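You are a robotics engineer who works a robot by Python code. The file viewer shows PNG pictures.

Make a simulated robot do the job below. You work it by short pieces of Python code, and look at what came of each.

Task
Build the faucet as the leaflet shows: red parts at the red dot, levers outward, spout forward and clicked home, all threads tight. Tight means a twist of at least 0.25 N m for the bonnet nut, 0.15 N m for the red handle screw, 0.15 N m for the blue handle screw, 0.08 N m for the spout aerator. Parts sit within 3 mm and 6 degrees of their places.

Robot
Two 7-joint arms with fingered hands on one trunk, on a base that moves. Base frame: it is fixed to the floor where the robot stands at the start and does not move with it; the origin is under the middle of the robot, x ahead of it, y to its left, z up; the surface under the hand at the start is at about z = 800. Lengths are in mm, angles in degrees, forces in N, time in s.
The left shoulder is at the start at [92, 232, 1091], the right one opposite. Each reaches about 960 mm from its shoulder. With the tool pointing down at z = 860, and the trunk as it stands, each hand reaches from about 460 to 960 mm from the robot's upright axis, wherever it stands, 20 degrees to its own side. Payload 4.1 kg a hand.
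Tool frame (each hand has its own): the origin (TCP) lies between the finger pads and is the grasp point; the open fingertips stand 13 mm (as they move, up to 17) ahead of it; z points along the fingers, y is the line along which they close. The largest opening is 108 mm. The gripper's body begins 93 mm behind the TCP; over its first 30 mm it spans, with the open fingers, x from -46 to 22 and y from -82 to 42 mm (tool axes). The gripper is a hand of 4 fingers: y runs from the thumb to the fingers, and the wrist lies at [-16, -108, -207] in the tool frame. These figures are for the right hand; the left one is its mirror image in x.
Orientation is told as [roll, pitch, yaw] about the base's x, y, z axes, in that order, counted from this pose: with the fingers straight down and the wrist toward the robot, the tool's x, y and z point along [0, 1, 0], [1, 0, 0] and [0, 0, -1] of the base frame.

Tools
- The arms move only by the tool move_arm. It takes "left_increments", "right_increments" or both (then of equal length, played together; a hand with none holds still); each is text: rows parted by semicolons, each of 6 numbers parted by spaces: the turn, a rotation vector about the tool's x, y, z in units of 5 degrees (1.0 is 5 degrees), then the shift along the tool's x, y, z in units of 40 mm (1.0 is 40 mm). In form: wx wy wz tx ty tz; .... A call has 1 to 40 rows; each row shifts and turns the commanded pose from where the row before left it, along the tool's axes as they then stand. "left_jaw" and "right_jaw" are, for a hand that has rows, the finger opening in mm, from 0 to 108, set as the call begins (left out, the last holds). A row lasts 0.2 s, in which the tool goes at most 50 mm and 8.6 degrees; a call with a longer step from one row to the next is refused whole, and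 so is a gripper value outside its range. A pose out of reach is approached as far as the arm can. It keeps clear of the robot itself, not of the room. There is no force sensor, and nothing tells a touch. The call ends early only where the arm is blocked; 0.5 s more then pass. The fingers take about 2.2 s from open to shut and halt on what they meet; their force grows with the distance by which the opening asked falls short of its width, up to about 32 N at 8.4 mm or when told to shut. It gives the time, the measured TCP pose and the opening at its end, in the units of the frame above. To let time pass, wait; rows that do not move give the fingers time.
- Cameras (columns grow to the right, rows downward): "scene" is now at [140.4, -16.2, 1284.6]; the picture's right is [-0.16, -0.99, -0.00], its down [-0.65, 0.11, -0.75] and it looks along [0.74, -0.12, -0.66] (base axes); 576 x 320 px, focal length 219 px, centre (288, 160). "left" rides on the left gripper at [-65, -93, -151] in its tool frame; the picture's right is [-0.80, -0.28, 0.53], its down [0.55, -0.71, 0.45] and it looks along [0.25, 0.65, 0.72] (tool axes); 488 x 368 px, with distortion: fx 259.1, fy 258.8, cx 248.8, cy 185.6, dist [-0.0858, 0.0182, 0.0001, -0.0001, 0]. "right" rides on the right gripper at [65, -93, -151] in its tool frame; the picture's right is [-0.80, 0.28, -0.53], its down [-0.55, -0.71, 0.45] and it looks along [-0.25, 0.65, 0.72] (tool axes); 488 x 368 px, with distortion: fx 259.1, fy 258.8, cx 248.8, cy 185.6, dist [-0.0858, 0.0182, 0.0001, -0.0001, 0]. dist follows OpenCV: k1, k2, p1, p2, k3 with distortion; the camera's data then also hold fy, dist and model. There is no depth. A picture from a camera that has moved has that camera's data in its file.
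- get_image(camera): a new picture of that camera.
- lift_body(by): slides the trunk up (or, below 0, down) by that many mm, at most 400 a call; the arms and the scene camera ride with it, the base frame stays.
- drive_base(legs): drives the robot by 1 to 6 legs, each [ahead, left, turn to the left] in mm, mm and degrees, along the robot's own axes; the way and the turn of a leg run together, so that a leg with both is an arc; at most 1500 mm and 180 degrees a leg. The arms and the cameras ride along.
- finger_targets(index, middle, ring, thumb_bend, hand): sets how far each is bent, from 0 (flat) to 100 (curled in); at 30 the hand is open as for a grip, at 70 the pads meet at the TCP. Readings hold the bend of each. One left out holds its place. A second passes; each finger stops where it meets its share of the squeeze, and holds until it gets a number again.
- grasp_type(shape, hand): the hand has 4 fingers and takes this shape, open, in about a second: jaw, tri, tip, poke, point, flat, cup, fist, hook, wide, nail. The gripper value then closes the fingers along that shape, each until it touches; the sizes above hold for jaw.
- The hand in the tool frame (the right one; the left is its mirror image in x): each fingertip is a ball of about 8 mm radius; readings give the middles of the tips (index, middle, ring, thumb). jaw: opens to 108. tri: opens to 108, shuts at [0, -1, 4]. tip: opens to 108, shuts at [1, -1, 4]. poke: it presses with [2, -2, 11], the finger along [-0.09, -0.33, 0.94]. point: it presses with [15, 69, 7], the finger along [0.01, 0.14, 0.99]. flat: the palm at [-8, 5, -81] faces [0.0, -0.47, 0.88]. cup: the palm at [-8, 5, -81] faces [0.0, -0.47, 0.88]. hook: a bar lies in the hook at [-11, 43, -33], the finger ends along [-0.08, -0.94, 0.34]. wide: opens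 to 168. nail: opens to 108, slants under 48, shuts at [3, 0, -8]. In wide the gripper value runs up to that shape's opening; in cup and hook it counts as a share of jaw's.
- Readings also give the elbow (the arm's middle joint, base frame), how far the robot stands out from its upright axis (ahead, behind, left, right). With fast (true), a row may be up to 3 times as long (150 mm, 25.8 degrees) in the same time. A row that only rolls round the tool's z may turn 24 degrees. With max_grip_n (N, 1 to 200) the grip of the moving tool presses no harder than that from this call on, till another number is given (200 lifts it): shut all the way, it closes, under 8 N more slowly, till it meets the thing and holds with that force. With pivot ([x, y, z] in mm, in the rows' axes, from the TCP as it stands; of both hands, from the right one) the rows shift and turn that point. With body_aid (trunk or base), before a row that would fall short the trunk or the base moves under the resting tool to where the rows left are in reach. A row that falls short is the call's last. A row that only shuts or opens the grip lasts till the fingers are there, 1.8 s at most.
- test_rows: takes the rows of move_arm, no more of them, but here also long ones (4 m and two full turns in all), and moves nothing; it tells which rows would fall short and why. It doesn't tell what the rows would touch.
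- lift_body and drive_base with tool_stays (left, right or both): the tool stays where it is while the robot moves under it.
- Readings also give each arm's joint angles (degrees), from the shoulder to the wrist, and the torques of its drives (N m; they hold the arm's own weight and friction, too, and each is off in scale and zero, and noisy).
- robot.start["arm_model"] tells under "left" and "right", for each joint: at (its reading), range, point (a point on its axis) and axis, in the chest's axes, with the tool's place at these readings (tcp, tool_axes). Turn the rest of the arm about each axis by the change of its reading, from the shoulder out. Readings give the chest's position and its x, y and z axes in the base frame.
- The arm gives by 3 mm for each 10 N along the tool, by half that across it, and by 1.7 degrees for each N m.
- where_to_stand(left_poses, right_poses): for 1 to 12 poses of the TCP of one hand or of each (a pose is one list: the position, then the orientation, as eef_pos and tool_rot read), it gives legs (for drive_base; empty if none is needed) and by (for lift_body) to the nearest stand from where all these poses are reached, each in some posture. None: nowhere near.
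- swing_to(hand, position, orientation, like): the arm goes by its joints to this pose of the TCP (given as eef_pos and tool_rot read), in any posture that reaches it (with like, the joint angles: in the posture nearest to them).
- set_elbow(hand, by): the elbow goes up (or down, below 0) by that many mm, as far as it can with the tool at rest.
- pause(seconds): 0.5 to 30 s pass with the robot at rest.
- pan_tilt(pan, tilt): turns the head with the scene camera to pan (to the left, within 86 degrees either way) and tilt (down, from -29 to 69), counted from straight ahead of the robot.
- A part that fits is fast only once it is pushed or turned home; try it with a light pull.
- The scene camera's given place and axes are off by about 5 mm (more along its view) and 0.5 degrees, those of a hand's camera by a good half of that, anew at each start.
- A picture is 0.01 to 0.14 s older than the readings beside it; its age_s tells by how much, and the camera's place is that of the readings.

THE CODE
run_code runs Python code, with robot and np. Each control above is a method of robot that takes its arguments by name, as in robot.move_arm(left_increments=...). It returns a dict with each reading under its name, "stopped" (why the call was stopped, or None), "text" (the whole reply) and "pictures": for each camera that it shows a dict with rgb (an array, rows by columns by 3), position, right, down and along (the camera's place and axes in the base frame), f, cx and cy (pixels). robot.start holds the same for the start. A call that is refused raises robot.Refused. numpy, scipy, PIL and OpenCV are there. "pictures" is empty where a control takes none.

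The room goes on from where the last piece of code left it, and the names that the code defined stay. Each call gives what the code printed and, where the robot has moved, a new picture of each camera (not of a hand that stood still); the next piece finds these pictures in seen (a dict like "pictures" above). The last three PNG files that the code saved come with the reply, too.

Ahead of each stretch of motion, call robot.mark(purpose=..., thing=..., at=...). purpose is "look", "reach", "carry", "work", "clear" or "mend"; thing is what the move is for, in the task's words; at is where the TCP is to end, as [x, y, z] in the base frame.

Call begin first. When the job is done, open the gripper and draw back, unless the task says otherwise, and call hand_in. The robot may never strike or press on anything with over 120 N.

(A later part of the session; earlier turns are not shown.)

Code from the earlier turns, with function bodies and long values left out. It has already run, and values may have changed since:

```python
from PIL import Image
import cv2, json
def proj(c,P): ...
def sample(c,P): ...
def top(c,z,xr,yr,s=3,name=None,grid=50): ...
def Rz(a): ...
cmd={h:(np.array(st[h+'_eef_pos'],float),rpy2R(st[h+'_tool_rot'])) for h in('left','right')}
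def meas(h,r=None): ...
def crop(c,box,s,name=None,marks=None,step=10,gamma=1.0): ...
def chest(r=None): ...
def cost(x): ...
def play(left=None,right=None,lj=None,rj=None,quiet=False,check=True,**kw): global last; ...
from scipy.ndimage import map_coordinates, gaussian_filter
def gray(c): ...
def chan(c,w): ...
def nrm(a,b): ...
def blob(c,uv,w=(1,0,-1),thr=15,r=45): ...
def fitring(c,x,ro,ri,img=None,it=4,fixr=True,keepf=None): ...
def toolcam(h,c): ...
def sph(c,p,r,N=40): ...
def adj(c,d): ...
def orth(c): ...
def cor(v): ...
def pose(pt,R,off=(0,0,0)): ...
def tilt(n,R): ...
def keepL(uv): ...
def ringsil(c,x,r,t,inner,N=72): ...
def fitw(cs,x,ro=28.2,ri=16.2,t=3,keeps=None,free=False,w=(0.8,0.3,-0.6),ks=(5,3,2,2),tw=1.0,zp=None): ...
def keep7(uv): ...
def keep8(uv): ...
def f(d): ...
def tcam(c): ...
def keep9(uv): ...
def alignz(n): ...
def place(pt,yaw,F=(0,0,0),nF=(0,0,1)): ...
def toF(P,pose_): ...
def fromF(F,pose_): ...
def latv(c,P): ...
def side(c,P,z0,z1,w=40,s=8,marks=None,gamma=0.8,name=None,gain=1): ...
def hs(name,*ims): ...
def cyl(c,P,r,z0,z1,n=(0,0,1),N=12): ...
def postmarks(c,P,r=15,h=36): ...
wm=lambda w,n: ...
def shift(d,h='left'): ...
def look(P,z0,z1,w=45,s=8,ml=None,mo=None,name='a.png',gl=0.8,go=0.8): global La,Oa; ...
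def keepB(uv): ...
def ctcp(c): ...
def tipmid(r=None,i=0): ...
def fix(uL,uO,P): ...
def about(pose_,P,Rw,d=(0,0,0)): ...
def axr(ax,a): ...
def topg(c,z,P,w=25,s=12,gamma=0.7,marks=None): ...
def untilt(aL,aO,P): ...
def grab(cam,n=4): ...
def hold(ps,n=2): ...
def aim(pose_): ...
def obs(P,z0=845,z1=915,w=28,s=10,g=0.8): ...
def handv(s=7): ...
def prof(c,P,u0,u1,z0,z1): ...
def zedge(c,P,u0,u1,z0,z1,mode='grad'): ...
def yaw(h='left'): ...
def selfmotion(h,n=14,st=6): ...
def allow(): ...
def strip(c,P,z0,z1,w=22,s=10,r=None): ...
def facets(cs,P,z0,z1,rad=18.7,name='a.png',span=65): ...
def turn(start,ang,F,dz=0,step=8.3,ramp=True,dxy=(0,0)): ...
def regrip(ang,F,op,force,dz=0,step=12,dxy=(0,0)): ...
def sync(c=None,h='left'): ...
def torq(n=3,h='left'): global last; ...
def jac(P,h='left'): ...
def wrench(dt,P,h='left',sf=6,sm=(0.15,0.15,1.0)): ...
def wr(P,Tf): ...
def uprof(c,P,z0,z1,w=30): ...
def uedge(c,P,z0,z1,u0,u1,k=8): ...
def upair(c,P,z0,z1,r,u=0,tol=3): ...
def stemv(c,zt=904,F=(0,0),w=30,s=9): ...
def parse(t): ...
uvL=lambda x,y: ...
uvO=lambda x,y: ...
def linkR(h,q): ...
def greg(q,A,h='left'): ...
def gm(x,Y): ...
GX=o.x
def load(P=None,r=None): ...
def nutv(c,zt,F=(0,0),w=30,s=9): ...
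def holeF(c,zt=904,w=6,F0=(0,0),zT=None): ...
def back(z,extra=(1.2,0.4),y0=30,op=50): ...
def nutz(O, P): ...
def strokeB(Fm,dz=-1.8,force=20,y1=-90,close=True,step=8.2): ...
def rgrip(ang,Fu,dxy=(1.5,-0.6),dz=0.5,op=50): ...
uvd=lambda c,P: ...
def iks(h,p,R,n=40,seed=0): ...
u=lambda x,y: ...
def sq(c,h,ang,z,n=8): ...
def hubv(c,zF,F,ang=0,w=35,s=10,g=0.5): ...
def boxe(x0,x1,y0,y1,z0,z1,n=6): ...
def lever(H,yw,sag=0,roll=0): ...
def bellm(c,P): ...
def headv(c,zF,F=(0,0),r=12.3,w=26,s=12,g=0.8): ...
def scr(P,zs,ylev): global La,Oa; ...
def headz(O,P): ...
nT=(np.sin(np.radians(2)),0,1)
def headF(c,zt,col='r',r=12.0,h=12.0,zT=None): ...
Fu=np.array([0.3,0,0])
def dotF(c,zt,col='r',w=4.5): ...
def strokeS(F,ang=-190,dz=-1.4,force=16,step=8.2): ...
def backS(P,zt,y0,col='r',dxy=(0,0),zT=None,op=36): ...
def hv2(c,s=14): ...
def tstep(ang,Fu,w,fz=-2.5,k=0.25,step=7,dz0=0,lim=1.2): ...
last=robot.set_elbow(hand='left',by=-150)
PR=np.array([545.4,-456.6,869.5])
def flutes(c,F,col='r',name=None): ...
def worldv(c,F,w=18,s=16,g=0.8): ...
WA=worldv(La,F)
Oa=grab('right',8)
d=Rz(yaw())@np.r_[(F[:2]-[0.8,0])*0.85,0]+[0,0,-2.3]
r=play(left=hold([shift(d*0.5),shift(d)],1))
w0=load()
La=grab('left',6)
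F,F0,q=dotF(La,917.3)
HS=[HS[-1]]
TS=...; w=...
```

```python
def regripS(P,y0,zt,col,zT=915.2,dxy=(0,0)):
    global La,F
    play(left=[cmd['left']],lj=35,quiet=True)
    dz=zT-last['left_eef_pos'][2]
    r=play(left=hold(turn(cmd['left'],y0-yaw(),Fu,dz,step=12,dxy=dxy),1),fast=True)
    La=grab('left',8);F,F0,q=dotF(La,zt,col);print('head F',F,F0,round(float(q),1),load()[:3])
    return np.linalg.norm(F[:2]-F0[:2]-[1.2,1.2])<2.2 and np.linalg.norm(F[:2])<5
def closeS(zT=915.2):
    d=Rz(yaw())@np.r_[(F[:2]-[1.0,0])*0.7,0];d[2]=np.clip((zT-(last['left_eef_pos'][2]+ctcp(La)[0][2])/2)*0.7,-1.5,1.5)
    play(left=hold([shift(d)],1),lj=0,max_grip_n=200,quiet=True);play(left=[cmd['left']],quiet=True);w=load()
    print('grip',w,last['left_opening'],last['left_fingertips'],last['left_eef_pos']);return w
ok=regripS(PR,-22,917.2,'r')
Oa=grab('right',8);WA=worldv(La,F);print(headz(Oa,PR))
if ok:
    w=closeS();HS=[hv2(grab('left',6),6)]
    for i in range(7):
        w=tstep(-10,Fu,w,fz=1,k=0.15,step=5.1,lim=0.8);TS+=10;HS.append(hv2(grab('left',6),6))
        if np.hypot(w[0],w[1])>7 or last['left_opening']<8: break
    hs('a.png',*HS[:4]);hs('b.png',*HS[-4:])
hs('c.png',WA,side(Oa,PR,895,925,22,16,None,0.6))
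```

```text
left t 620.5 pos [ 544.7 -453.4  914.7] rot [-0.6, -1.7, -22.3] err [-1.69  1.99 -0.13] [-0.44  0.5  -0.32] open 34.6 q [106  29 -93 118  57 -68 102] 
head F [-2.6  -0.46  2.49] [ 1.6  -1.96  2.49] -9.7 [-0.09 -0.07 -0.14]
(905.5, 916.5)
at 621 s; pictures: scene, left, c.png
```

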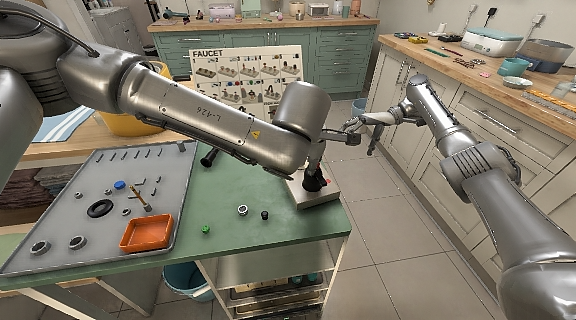

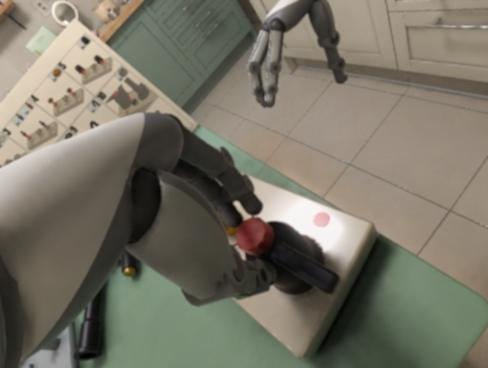

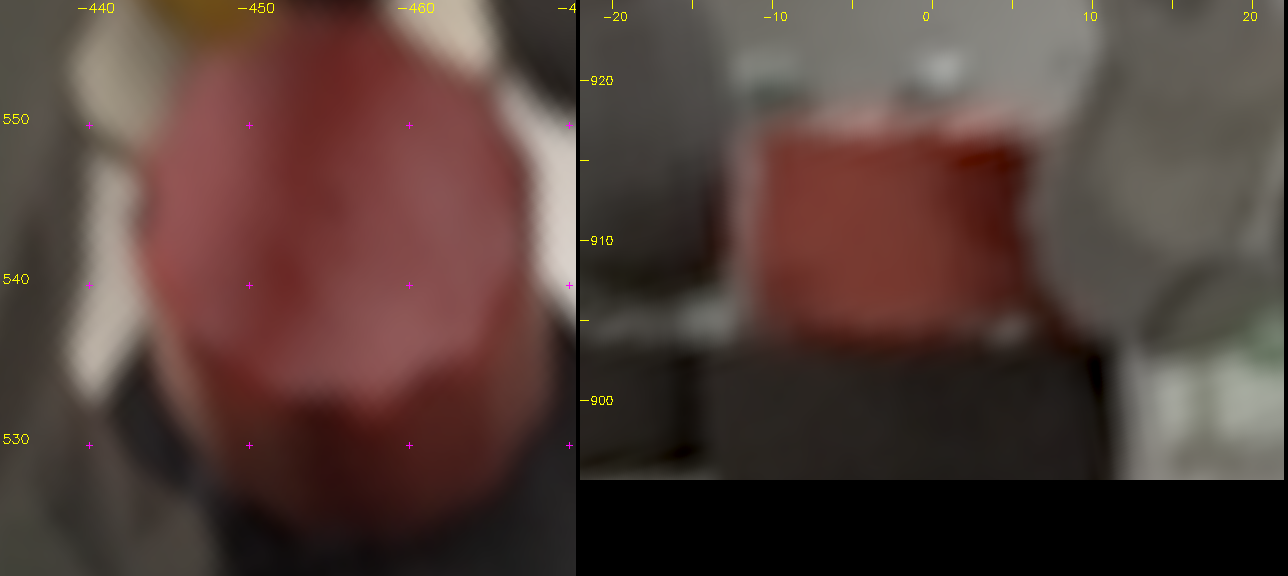

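```python
import inspect
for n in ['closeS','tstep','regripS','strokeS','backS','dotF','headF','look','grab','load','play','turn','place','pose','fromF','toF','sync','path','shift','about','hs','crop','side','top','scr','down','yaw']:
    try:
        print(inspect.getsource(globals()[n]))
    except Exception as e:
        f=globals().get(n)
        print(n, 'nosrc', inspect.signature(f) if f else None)
print(cmd, meas if not callable(meas) else meas())
```

```text
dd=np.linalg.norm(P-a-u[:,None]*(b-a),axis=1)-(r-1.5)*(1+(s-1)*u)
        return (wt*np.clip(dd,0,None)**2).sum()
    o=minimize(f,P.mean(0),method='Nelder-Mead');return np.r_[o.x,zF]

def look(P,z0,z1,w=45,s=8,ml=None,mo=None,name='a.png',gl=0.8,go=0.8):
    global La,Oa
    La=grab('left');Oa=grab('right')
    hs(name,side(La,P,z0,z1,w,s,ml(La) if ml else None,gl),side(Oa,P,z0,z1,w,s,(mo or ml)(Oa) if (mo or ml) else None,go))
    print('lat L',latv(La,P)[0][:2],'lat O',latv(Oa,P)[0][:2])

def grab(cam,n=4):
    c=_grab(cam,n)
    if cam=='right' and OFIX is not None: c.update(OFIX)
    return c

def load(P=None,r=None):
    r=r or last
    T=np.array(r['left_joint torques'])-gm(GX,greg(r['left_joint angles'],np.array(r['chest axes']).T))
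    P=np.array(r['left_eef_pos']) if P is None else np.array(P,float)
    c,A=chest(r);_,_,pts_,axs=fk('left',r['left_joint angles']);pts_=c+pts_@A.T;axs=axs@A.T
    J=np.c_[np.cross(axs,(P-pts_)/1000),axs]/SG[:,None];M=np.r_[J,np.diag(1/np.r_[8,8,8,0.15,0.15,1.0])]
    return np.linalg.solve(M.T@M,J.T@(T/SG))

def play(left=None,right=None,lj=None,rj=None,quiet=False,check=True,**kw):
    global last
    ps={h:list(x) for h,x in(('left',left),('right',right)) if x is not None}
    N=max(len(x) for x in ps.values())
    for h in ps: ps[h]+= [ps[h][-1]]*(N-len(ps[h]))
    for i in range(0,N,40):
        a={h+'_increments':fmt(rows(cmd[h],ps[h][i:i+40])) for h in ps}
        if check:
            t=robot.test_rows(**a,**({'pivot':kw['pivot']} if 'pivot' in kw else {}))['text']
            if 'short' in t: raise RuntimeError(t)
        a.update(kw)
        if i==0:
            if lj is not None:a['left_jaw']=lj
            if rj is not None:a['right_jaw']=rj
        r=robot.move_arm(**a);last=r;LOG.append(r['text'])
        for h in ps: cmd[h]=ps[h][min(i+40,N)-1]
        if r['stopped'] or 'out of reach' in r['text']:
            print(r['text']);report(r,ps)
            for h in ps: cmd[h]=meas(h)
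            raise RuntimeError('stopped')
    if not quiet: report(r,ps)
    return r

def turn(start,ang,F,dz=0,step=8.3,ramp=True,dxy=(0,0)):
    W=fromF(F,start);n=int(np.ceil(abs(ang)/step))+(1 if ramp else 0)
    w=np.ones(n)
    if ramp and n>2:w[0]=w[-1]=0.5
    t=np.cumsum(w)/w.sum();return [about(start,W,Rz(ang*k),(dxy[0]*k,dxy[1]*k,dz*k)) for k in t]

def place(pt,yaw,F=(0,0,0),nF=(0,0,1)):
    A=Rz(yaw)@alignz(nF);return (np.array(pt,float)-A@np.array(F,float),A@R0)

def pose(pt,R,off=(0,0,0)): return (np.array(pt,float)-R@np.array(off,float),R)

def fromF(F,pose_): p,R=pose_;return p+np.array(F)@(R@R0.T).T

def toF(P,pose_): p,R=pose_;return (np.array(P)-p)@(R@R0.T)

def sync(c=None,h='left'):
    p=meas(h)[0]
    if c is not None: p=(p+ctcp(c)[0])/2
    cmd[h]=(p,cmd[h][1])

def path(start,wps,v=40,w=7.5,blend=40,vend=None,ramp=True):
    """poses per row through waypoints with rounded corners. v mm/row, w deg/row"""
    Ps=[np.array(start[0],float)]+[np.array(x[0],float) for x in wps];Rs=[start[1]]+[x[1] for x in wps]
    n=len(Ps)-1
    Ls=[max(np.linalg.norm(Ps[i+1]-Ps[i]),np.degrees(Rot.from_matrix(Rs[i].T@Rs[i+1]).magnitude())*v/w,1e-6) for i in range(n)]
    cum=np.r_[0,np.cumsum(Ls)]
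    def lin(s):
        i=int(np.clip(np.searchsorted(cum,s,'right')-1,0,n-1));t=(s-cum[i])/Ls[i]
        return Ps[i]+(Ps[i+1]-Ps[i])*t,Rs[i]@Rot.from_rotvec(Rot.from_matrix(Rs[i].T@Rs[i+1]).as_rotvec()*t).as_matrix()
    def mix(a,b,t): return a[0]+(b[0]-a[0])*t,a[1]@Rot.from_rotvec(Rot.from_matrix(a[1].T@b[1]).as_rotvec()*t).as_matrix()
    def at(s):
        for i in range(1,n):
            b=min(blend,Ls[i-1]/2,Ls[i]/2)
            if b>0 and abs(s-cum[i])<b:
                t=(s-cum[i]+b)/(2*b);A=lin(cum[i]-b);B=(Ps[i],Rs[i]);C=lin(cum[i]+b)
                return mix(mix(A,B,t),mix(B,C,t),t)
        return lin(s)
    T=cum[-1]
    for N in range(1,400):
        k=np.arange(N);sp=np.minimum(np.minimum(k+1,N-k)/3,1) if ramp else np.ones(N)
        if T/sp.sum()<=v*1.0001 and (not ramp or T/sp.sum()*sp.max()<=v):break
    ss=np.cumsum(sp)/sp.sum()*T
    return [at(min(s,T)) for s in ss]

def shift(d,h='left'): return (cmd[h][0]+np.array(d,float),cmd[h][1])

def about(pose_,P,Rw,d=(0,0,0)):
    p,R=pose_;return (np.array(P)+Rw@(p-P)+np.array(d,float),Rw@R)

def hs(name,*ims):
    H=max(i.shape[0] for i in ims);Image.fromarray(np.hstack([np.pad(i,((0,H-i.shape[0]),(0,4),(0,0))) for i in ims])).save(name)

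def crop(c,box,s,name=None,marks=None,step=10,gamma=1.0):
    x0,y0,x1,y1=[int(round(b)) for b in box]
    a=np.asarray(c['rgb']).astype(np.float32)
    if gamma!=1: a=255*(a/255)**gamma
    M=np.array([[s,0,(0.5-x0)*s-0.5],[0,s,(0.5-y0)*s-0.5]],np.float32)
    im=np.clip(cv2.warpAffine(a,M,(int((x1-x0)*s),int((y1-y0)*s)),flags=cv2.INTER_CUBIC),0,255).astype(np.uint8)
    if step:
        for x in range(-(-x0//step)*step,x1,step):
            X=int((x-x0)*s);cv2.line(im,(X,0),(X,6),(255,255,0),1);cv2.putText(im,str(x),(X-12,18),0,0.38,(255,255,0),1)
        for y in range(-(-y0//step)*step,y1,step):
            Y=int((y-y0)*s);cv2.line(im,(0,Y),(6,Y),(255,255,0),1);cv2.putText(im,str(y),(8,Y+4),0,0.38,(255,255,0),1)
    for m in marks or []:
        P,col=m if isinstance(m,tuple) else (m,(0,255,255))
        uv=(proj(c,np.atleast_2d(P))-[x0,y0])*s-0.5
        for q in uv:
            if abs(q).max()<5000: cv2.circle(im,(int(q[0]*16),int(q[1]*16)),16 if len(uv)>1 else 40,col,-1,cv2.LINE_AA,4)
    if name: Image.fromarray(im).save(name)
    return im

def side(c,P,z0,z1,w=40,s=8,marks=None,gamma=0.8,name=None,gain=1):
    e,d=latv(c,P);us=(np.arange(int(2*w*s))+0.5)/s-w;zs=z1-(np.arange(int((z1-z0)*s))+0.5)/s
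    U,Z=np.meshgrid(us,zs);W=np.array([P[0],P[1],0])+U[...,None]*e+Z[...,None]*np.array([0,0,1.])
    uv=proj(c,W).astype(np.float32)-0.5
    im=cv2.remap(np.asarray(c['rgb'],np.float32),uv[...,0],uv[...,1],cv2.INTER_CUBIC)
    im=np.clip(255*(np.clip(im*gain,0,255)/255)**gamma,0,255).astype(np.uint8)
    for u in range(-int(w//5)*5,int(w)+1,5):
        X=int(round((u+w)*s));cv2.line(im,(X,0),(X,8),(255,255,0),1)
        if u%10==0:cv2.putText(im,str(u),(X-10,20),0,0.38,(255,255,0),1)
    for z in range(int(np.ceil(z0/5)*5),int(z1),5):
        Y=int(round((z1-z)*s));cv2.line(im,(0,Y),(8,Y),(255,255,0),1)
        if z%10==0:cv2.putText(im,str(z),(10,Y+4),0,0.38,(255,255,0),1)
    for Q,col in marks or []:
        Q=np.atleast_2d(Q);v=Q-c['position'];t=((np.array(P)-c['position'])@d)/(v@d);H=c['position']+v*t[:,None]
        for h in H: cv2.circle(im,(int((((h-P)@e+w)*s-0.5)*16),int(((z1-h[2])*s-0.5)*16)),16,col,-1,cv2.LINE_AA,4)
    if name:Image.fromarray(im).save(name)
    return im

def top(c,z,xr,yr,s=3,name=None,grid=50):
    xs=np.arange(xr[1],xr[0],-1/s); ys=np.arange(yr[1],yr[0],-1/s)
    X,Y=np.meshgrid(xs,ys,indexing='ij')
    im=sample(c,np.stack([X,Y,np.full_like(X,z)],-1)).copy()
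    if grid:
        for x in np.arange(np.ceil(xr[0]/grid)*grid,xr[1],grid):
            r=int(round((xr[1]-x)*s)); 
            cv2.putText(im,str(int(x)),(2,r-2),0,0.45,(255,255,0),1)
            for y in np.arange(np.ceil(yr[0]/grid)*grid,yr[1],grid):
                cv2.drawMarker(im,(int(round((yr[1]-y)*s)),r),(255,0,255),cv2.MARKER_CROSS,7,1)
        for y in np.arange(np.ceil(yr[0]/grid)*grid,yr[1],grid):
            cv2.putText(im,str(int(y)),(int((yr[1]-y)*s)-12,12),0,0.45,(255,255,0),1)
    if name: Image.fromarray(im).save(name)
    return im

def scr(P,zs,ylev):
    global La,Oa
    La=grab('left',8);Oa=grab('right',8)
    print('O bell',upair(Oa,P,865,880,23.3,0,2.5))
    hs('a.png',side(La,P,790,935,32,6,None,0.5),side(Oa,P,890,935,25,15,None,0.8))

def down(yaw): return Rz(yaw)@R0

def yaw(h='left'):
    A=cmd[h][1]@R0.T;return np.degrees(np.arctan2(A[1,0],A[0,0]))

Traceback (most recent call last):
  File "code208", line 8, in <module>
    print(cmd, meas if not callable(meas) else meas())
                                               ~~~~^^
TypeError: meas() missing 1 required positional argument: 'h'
at 621 s; pictures: none, as the robot has not moved
```

```python
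print(cmd['left'], meas('left'), yaw(), nT, F)
print(load())
La=grab('left',8);Oa=grab('right',8)
hs('a.png',crop(La,(200,190,360,330),5),side(Oa,PR,885,935,30,12,None,0.8))
```

```text
(array([ 546.39, -455.39,  914.83]), array([[ 0.37,  0.93,  0.03],
       [ 0.93, -0.37, -0.01],
       [-0.  ,  0.03, -1.  ]])) (array([ 544.7, -453.4,  914.7]), array([[ 0.38,  0.92,  0.02],
       [ 0.93, -0.38, -0.02],
       [-0.01,  0.03, -1.  ]])) -22.00000000000001 (np.float64(0.03489949670250097), 0, 1) [-2.6  -0.46  2.49]
[-0.09 -0.07 -0.14  0.12 -0.03 -0.  ]
at 621 s; pictures: a.png
```

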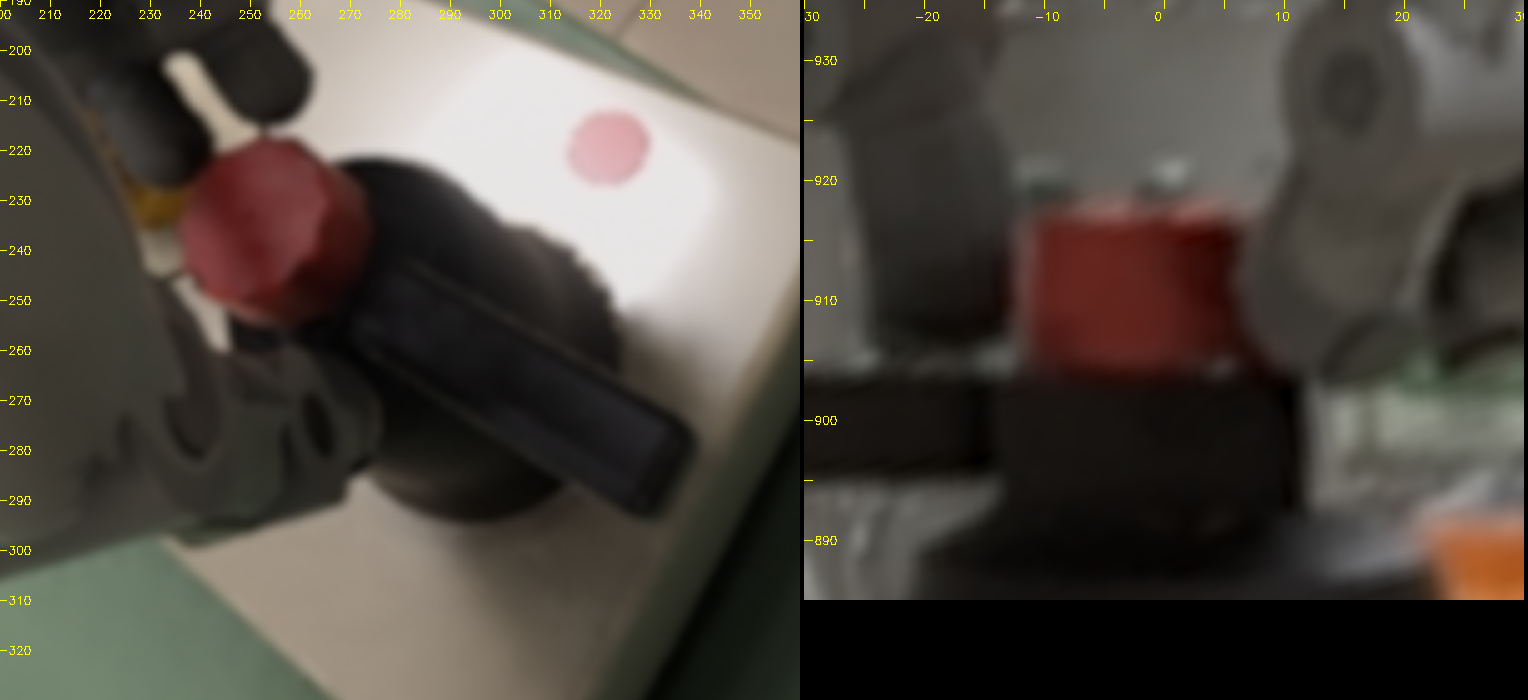

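```python
def hview(c,zt=917.0,w=20,s=10):
    zF=zt-(meas('left')[0][2]+ctcp(c)[0][2])/2
    xs=(np.arange(2*w*s)+0.5)/s-w;X,Y=np.meshgrid(-xs,-xs,indexing='ij')
    im=sample(tcam(c),np.stack([X,Y,np.full_like(X,zF)],-1)).astype(np.float32)
    return np.clip(255*(im*1.4/255)**0.9,0,255).astype(np.uint8)
robot.mark(purpose='work',thing='red handle screw',at=[544.5,-455.5,915])
F=np.array([1,-0.5,2.5]);w=closeS()
CS=[grab('left',6)];OS=[grab('right',6)];HV=[hview(CS[-1])]
for i in range(3):
    w=tstep(-14,Fu,w);CS.append(grab('left',6));OS.append(grab('right',6));HV.append(hview(CS[-1]))
hs('a.png',*HV);facets(OS,(544.5,-455.5,0),903,919,12,'b.png')
```

```text
grip [ 1.88 -3.75  0.43  0.03 -0.07 -0.01] 13.4 [[-12.0, 17.2, 3.8], [10.2, 14.1, 3.0], [26.8, -3.4, -70.7], [-0.6, -15.5, 3.0]] [543.2, -452.7, 914.2]
yaw -36 lag -0.2 [543.1, -452.7, 913.9] load [-0.6  -2.41 -1.11 -0.05 -0.1   0.12] j7 0.11 open 14.9 [[-9.3, 18.0], [12.1, 12.8], [0.0, -13.5]]
yaw -50 lag -0.5 [545.5, -451.1, 915.1] load [-6.11  0.91  1.88 -0.19 -0.04 -0.03] j7 0.09 open 13.9 [[-11.3, 17.3], [11.1, 13.3], [0.0, -13.5]]
yaw -64 lag -0.2 [545.9, -450.8, 915.0] load [-2.97 -1.05  1.31 -0.06 -0.06 -0.03] j7 0.02 open 14.0 [[-10.3, 19.8], [11.8, 11.8], [0.0, -13.5]]
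at 627 s; pictures: scene, left, a.png, b.png
```

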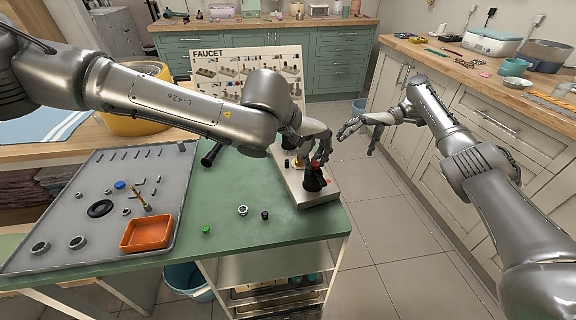

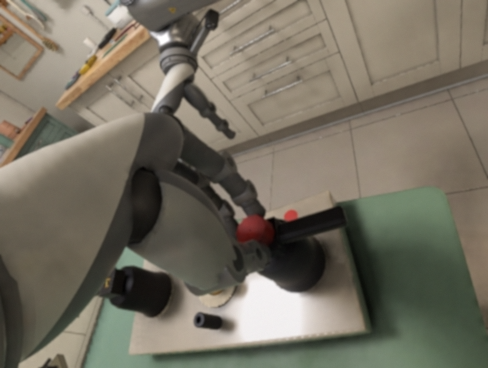

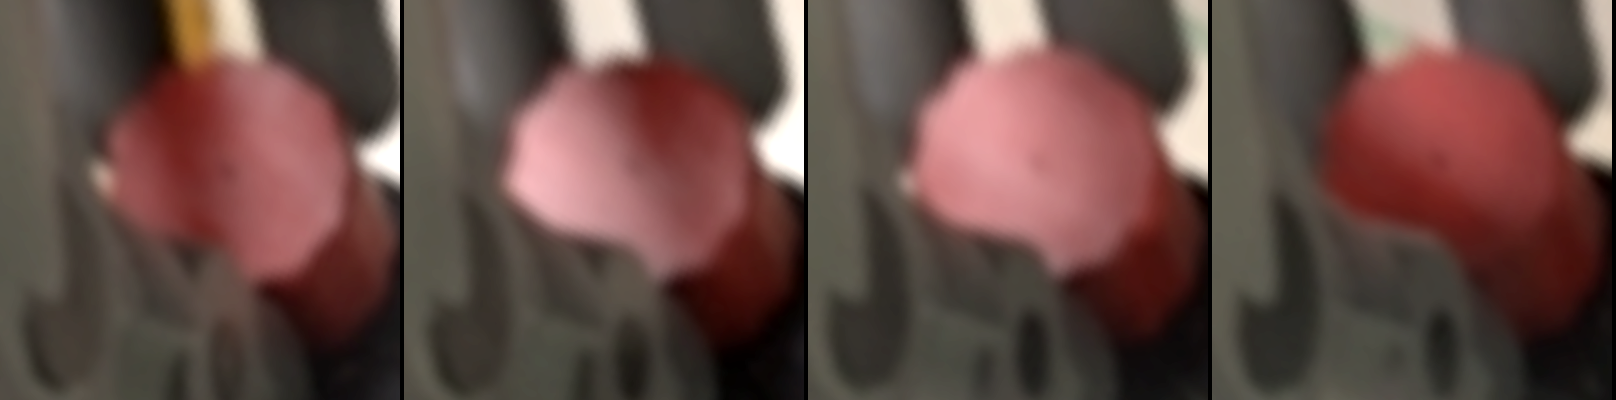

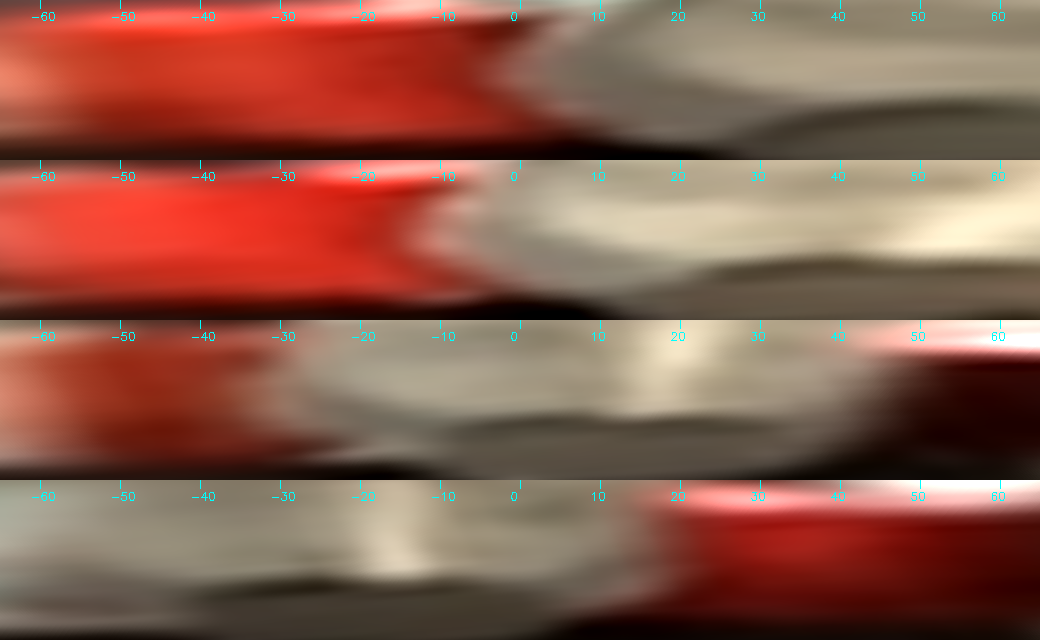

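```python
for i in range(2):
    w=tstep(-14,Fu,w);CS.append(grab('left',6));OS.append(grab('right',6));HV.append(hview(CS[-1]))
hs('a.png',*HV[-3:])
hs('b.png',top(CS[0],903.3,(470,570),(-510,-410),6,grid=20),top(CS[-1],903.3,(470,570),(-510,-410),6,grid=20))
hs('c.png',side(OS[0],PR,880,930,70,5),side(OS[-1],PR,880,930,70,5))
```

```text
yaw -78 lag -0.3 [550.0, -450.3, 913.7] load [-17.71   4.88   2.73  -0.26   0.18  -0.45] j7 0.26 open 13.5 [[-11.3, 19.7], [10.0, 9.2], [-0.2, -13.3]]
yaw -92 lag -0.4 [551.5, -452.5, 914.8] load [-18.28   2.16   1.48  -0.61   0.24  -0.38] j7 0.43 open 14.3 [[-8.2, 19.9], [9.5, 7.6], [-0.2, -13.3]]
at 629 s; pictures: scene, left, a.png, b.png, c.png
```

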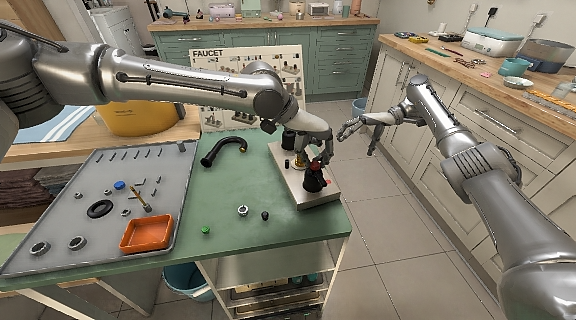

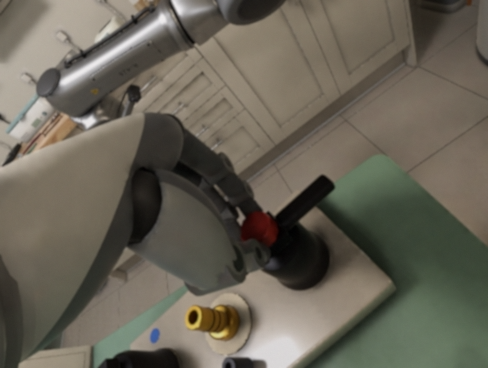

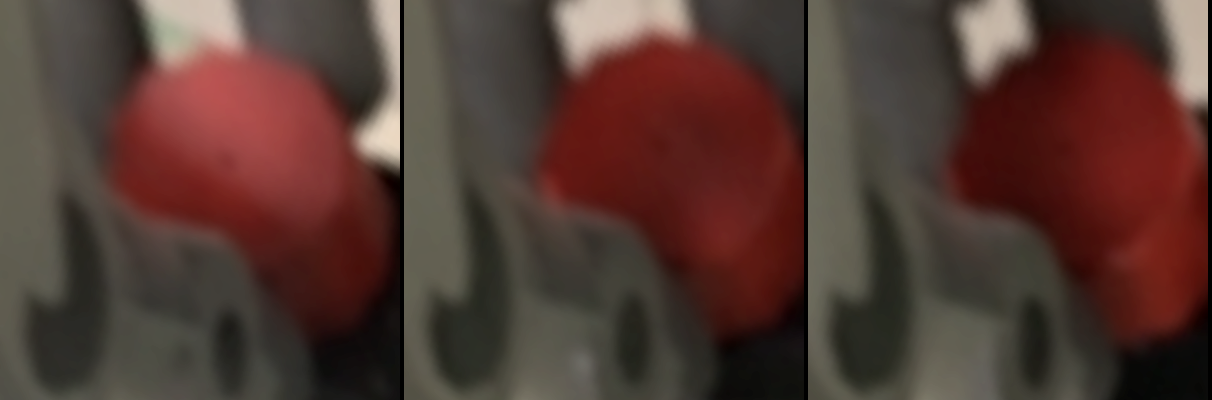

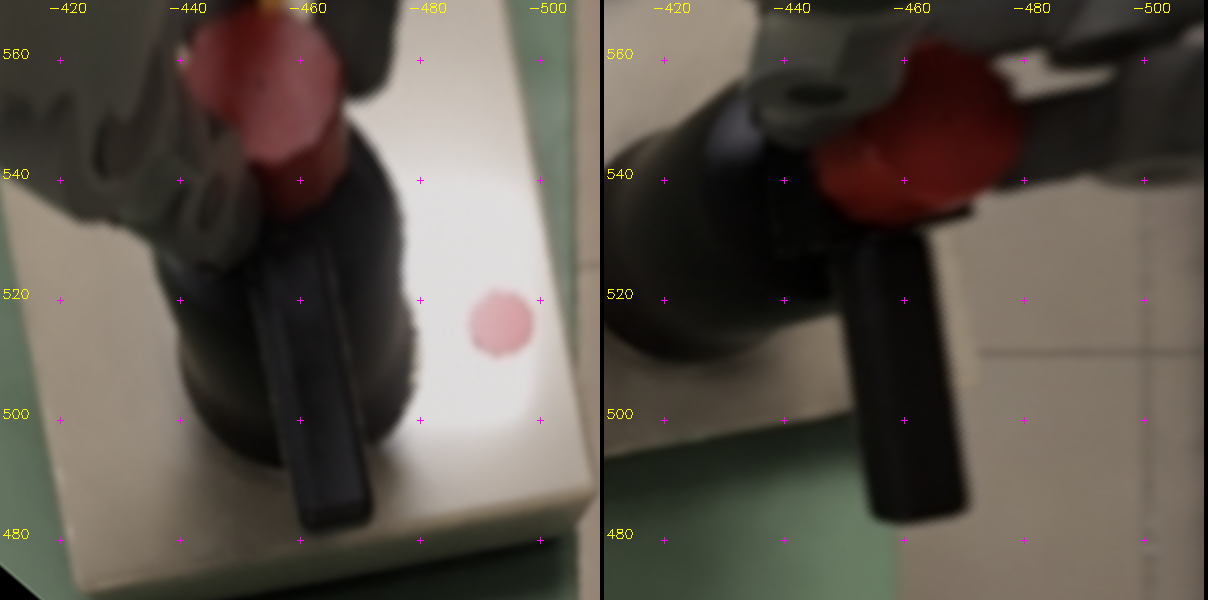

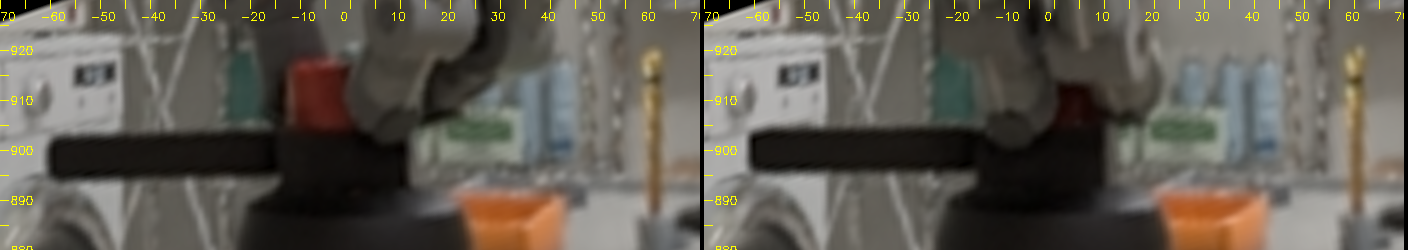

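```python
print(load((544.5,-455.5,911)), cmd['left'][0])
play(left=hold([cmd['left']],1),lj=37,quiet=True)
print(last['left_eef_pos'],load())
r=play(left=hold(turn(cmd['left'],-22-yaw(),Fu,0.8,step=12),1),fast=True)
La=grab('left',8);Oa=grab('right',8)
print(dotF(La,917.0,'r'),load())
hs('a.png',hview(La),top(La,903.3,(470,570),(-510,-410),6,grid=20))
hs('b.png',side(Oa,PR,830,930,70,7))
print('O bell',upair(Oa,PR,865,880,23.3,0,2.5),upair(OS[0],PR,865,880,23.3,0,2.5))
```

```text
[-18.05   2.07   1.54  -0.59   0.22  -0.36] [ 549.37 -455.15  912.21]
[546.1, -453.9, 912.3] [-0.26  0.78  0.95 -0.03 -0.11  0.1 ]
left t 632.5 pos [ 545.4 -453.1  913.2] rot [-0.4, -1.9, -22.4] err [-3.68  2.24  0.19] [-0.33  0.24 -0.41] open 38.0 q [109  29 -97 118  57 -64 104] 
(array([ 0.52, -2.  ,  3.8 ]), array([-1.28, -3.2 ,  3.8 ]), np.float32(-7.054077)) [ 0.87 -0.07 -0.76  0.03  0.03 -0.04]
O bell (-23.2, 23.9, 0.35) (-23.0, 24.3, 0.65)
at 633 s; pictures: scene, left, a.png, b.png
```

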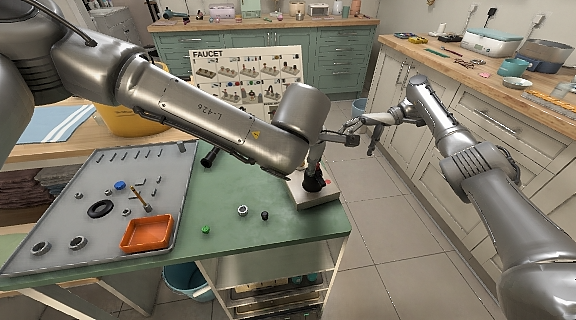

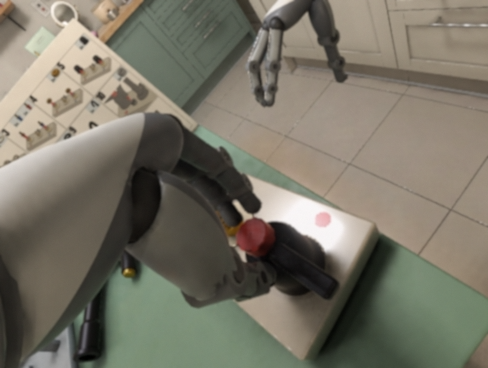

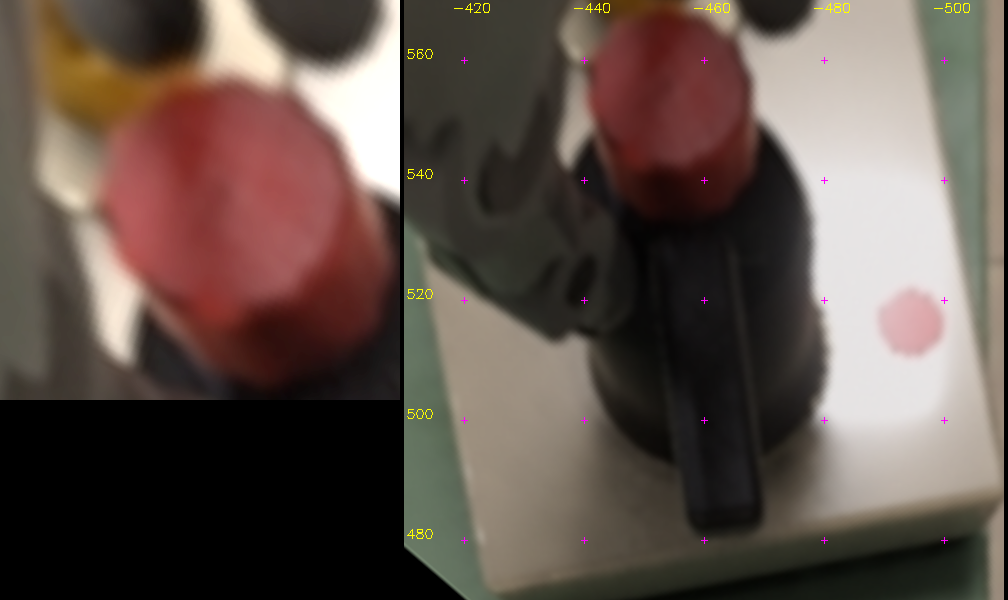

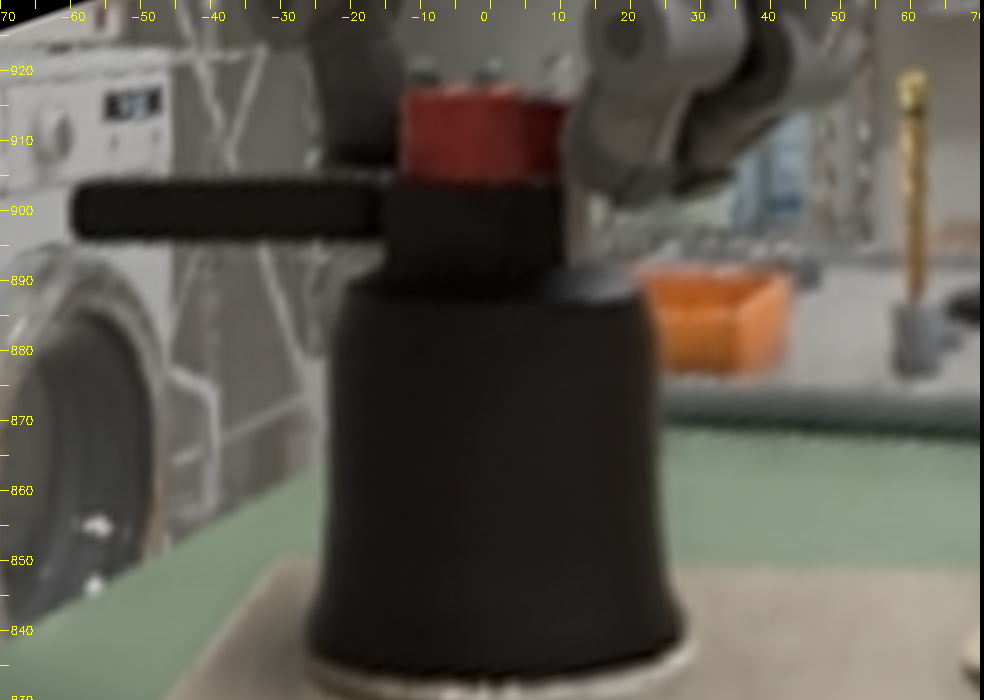

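```python
def hview2(c,zt=917.0,w=18,s=14,cx=2,cy=-4):
    zF=zt-ctcp(c)[0][2]
    xs=(np.arange(2*w*s)+0.5)/s-w;X,Y=np.meshgrid(cx-xs,cy-xs,indexing='ij')
    uv=proj(tcam(c),np.stack([X,Y,np.full_like(X,zF)],-1)).astype(np.float32)-0.5
    g=cv2.remap(np.asarray(c['rgb'],np.float32),uv[...,0],uv[...,1],cv2.INTER_LANCZOS4)
    L=np.log(g.sum(2).clip(5,None));d=gaussian_filter(L,3)-gaussian_filter(L,14)
    return np.repeat(np.clip(128+d*1100,0,255).astype(np.uint8)[...,None],3,2)
ims=[hview2(c) for c in CS]
Image.fromarray(np.vstack([np.hstack(ims[:3]),np.hstack(ims[3:6])])).save('a.png')
```

```text
at 633 s; pictures: a.png
```

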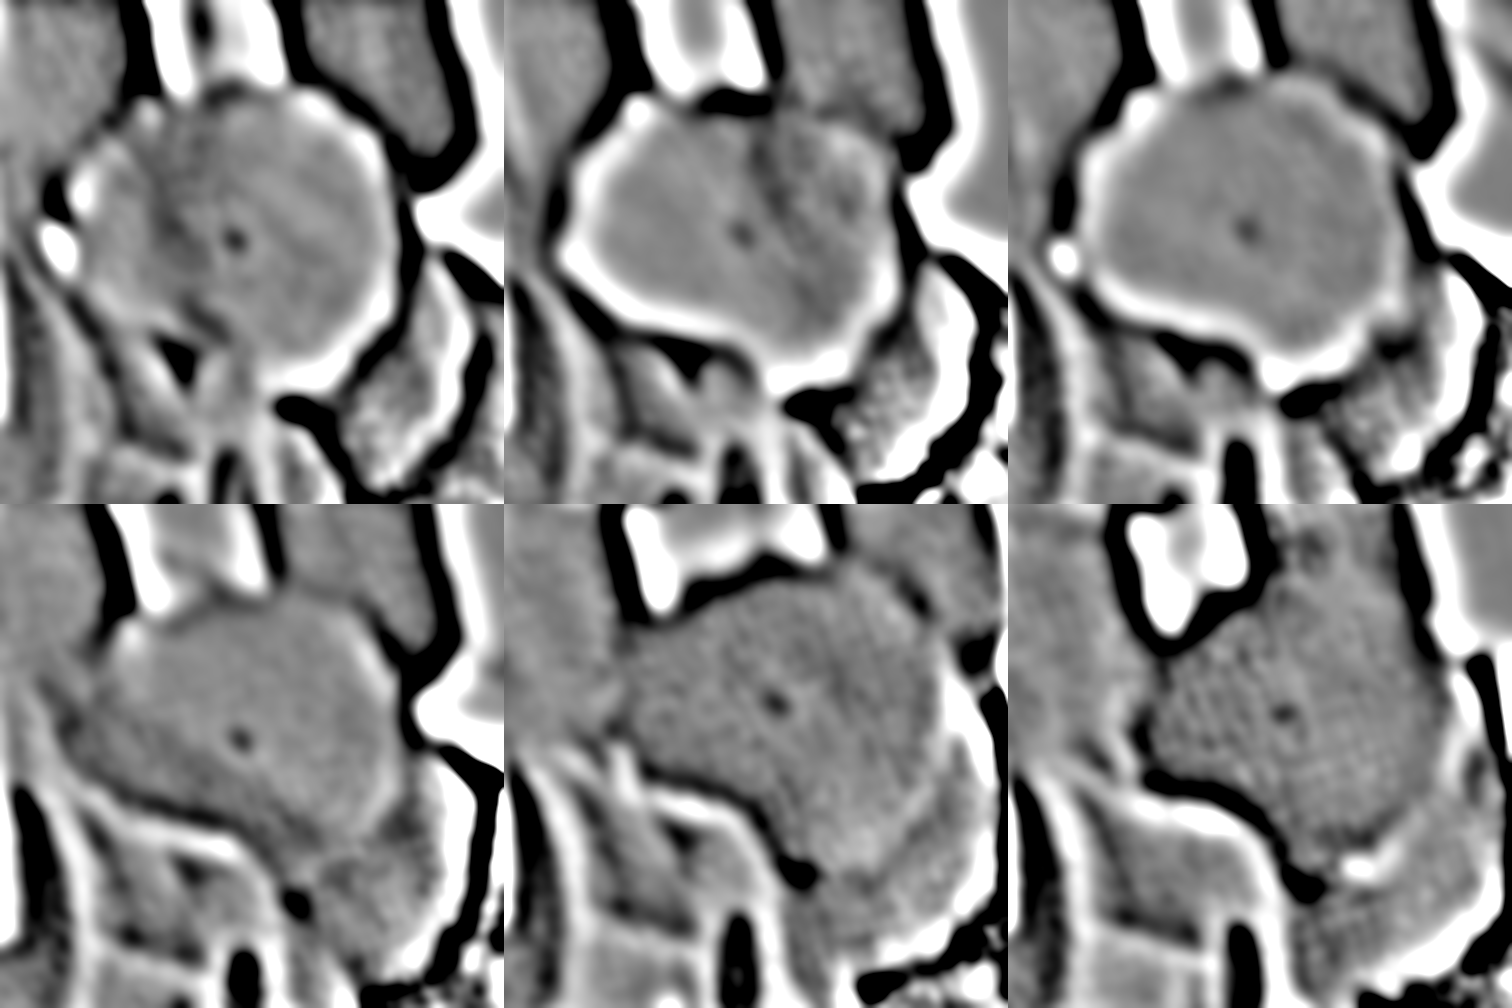

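```python
robot.mark(purpose='work',thing='red handle screw',at=[544.5,-455.5,915])
F=np.array([0.8,-3.2,2.5]);w=closeS(915.6)
CS=[grab('left',8)];OS=[grab('right',6)]
for i in range(3):
    w=tstep(-8,Fu,w,k=0.2,lim=0.7);CS.append(grab('left',8));OS.append(grab('right',6))
    if np.hypot(*w[:2])>9:break
ims=[hview2(c,s=11) for c in CS]
Image.fromarray(np.vstack([np.hstack(ims),np.hstack([hview(c,w=18,s=11) for c in CS])])).save('a.png')
hs('b.png',top(CS[0],903.3,(470,570),(-510,-410),6,grid=20),top(CS[-1],903.3,(470,570),(-510,-410),6,grid=20))
```

```text
grip [ 0.45 -1.95  0.14  0.08  0.06 -0.03] 15.2 [[-9.8, 16.3, 4.5], [9.2, 13.4, 4.1], [26.7, -7.8, -65.0], [0.0, -16.7, 3.6]] [544.6, -453.3, 914.0]
yaw -30 lag -0.3 [544.2, -453.8, 914.6] load [ 0.43 -3.59  0.69 -0.15 -0.03 -0.15] j7 0.04 open 13.7 [[-11.4, 14.1], [7.6, 15.5], [0.0, -16.7]]
yaw -38 lag 0.2 [550.6, -447.2, 913.9] load [-8.69 -7.75  2.03  0.06 -0.34  0.08] j7 0.27 open 9.3 [[-18.9, 14.9], [10.3, -0.9], [-0.1, -14.4]]
at 636 s; pictures: scene, left, a.png, b.png
```

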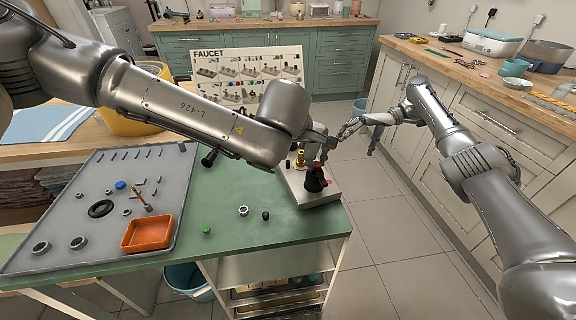

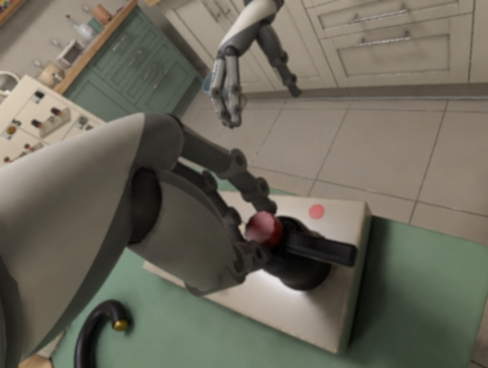

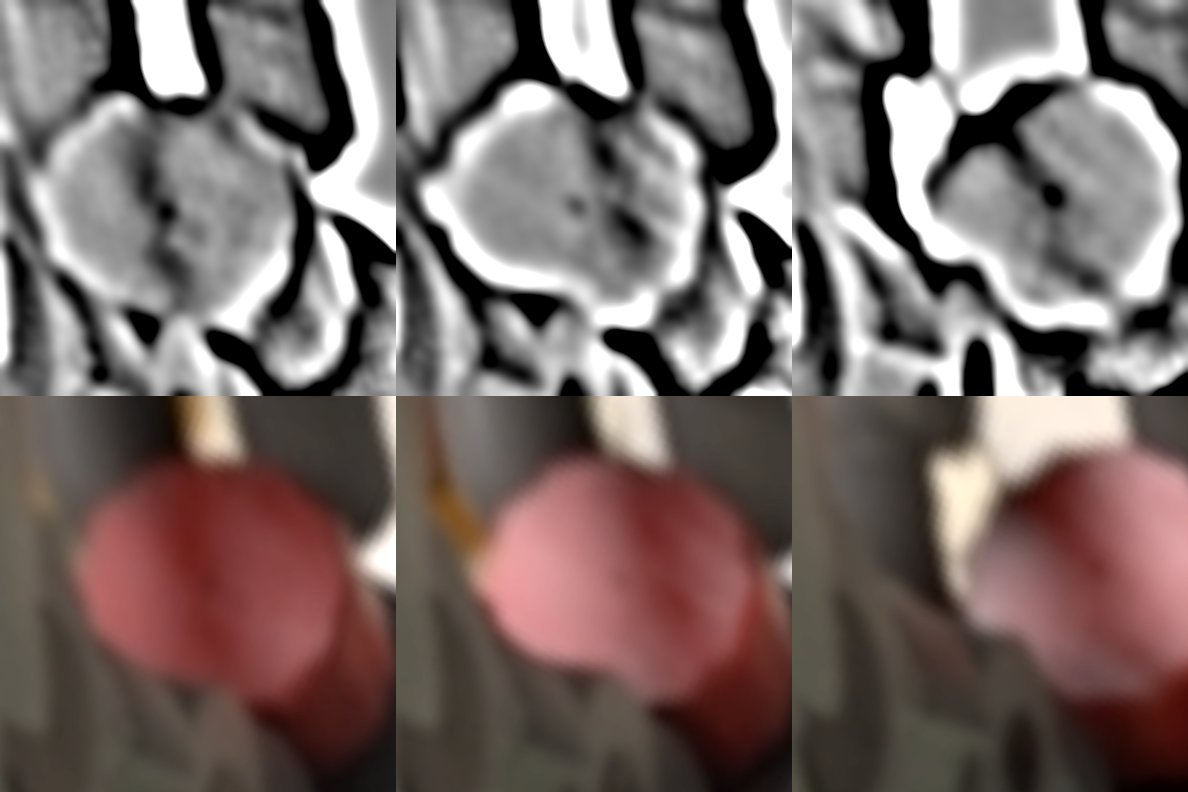

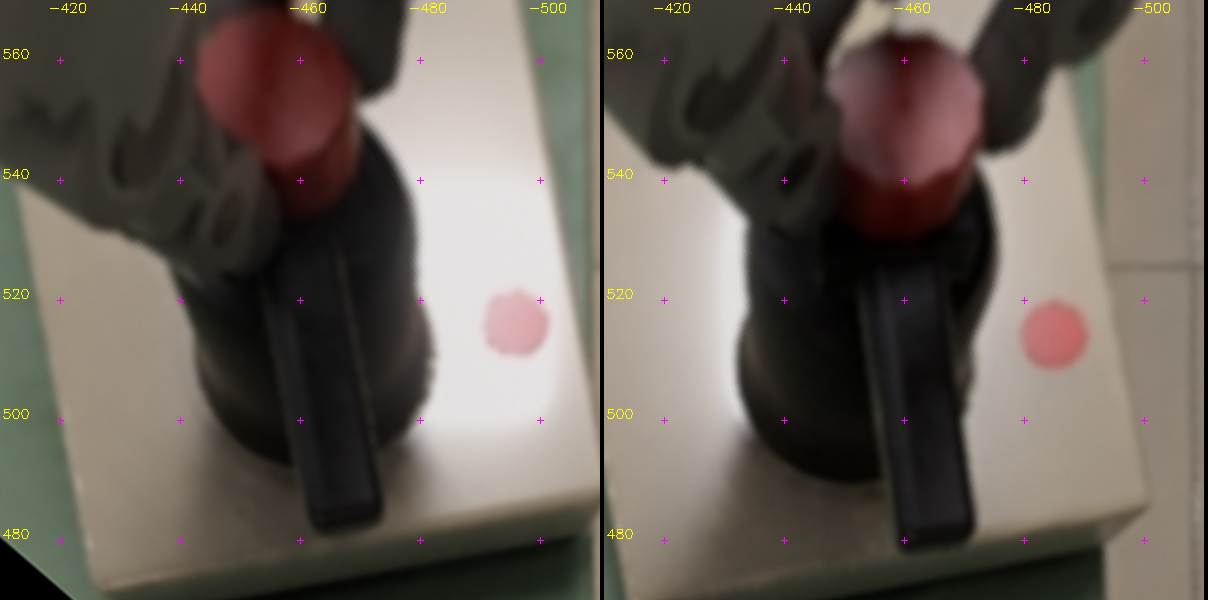

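```python
def tq(n=10):
    rs=[robot.get_image(camera='scene') for _ in range(n)]
    return rs
rs=tq(6)
print([k for k in rs[0].keys()])
for r in rs: print(r.get('left_joint torques'), r.get('left_eef_pos'))
play(left=hold([cmd['left']],1),lj=38,quiet=True)
print(last['left_eef_pos'],load(),cmd['left'][0])
La=grab('left',8);Oa=grab('right',8)
print(dotF(La,917.0,'r'))
hs('a.png',hview(La),top(La,903.3,(470,570),(-510,-410),6,grid=20))
hs('b.png',side(Oa,PR,830,930,70,7))
print('O bell',upair(Oa,PR,865,880,23.3,0,2.5))
```

```text
['stopped', 'text', 'taken', 'pictures']
None None
None None
None None
None None
None None
None None
[546.4, -454.7, 914.6] [ 0.21  0.04  0.08 -0.07  0.1  -0.01] [ 547.98 -456.2   913.34]
(array([ 3.3 , -4.05,  2.77]), array([ 1.2 , -5.4 ,  2.77]), np.float32(-8.60083))
O bell (-24.9, 22.7, -1.1)
at 638 s; pictures: scene, left, a.png, b.png
```

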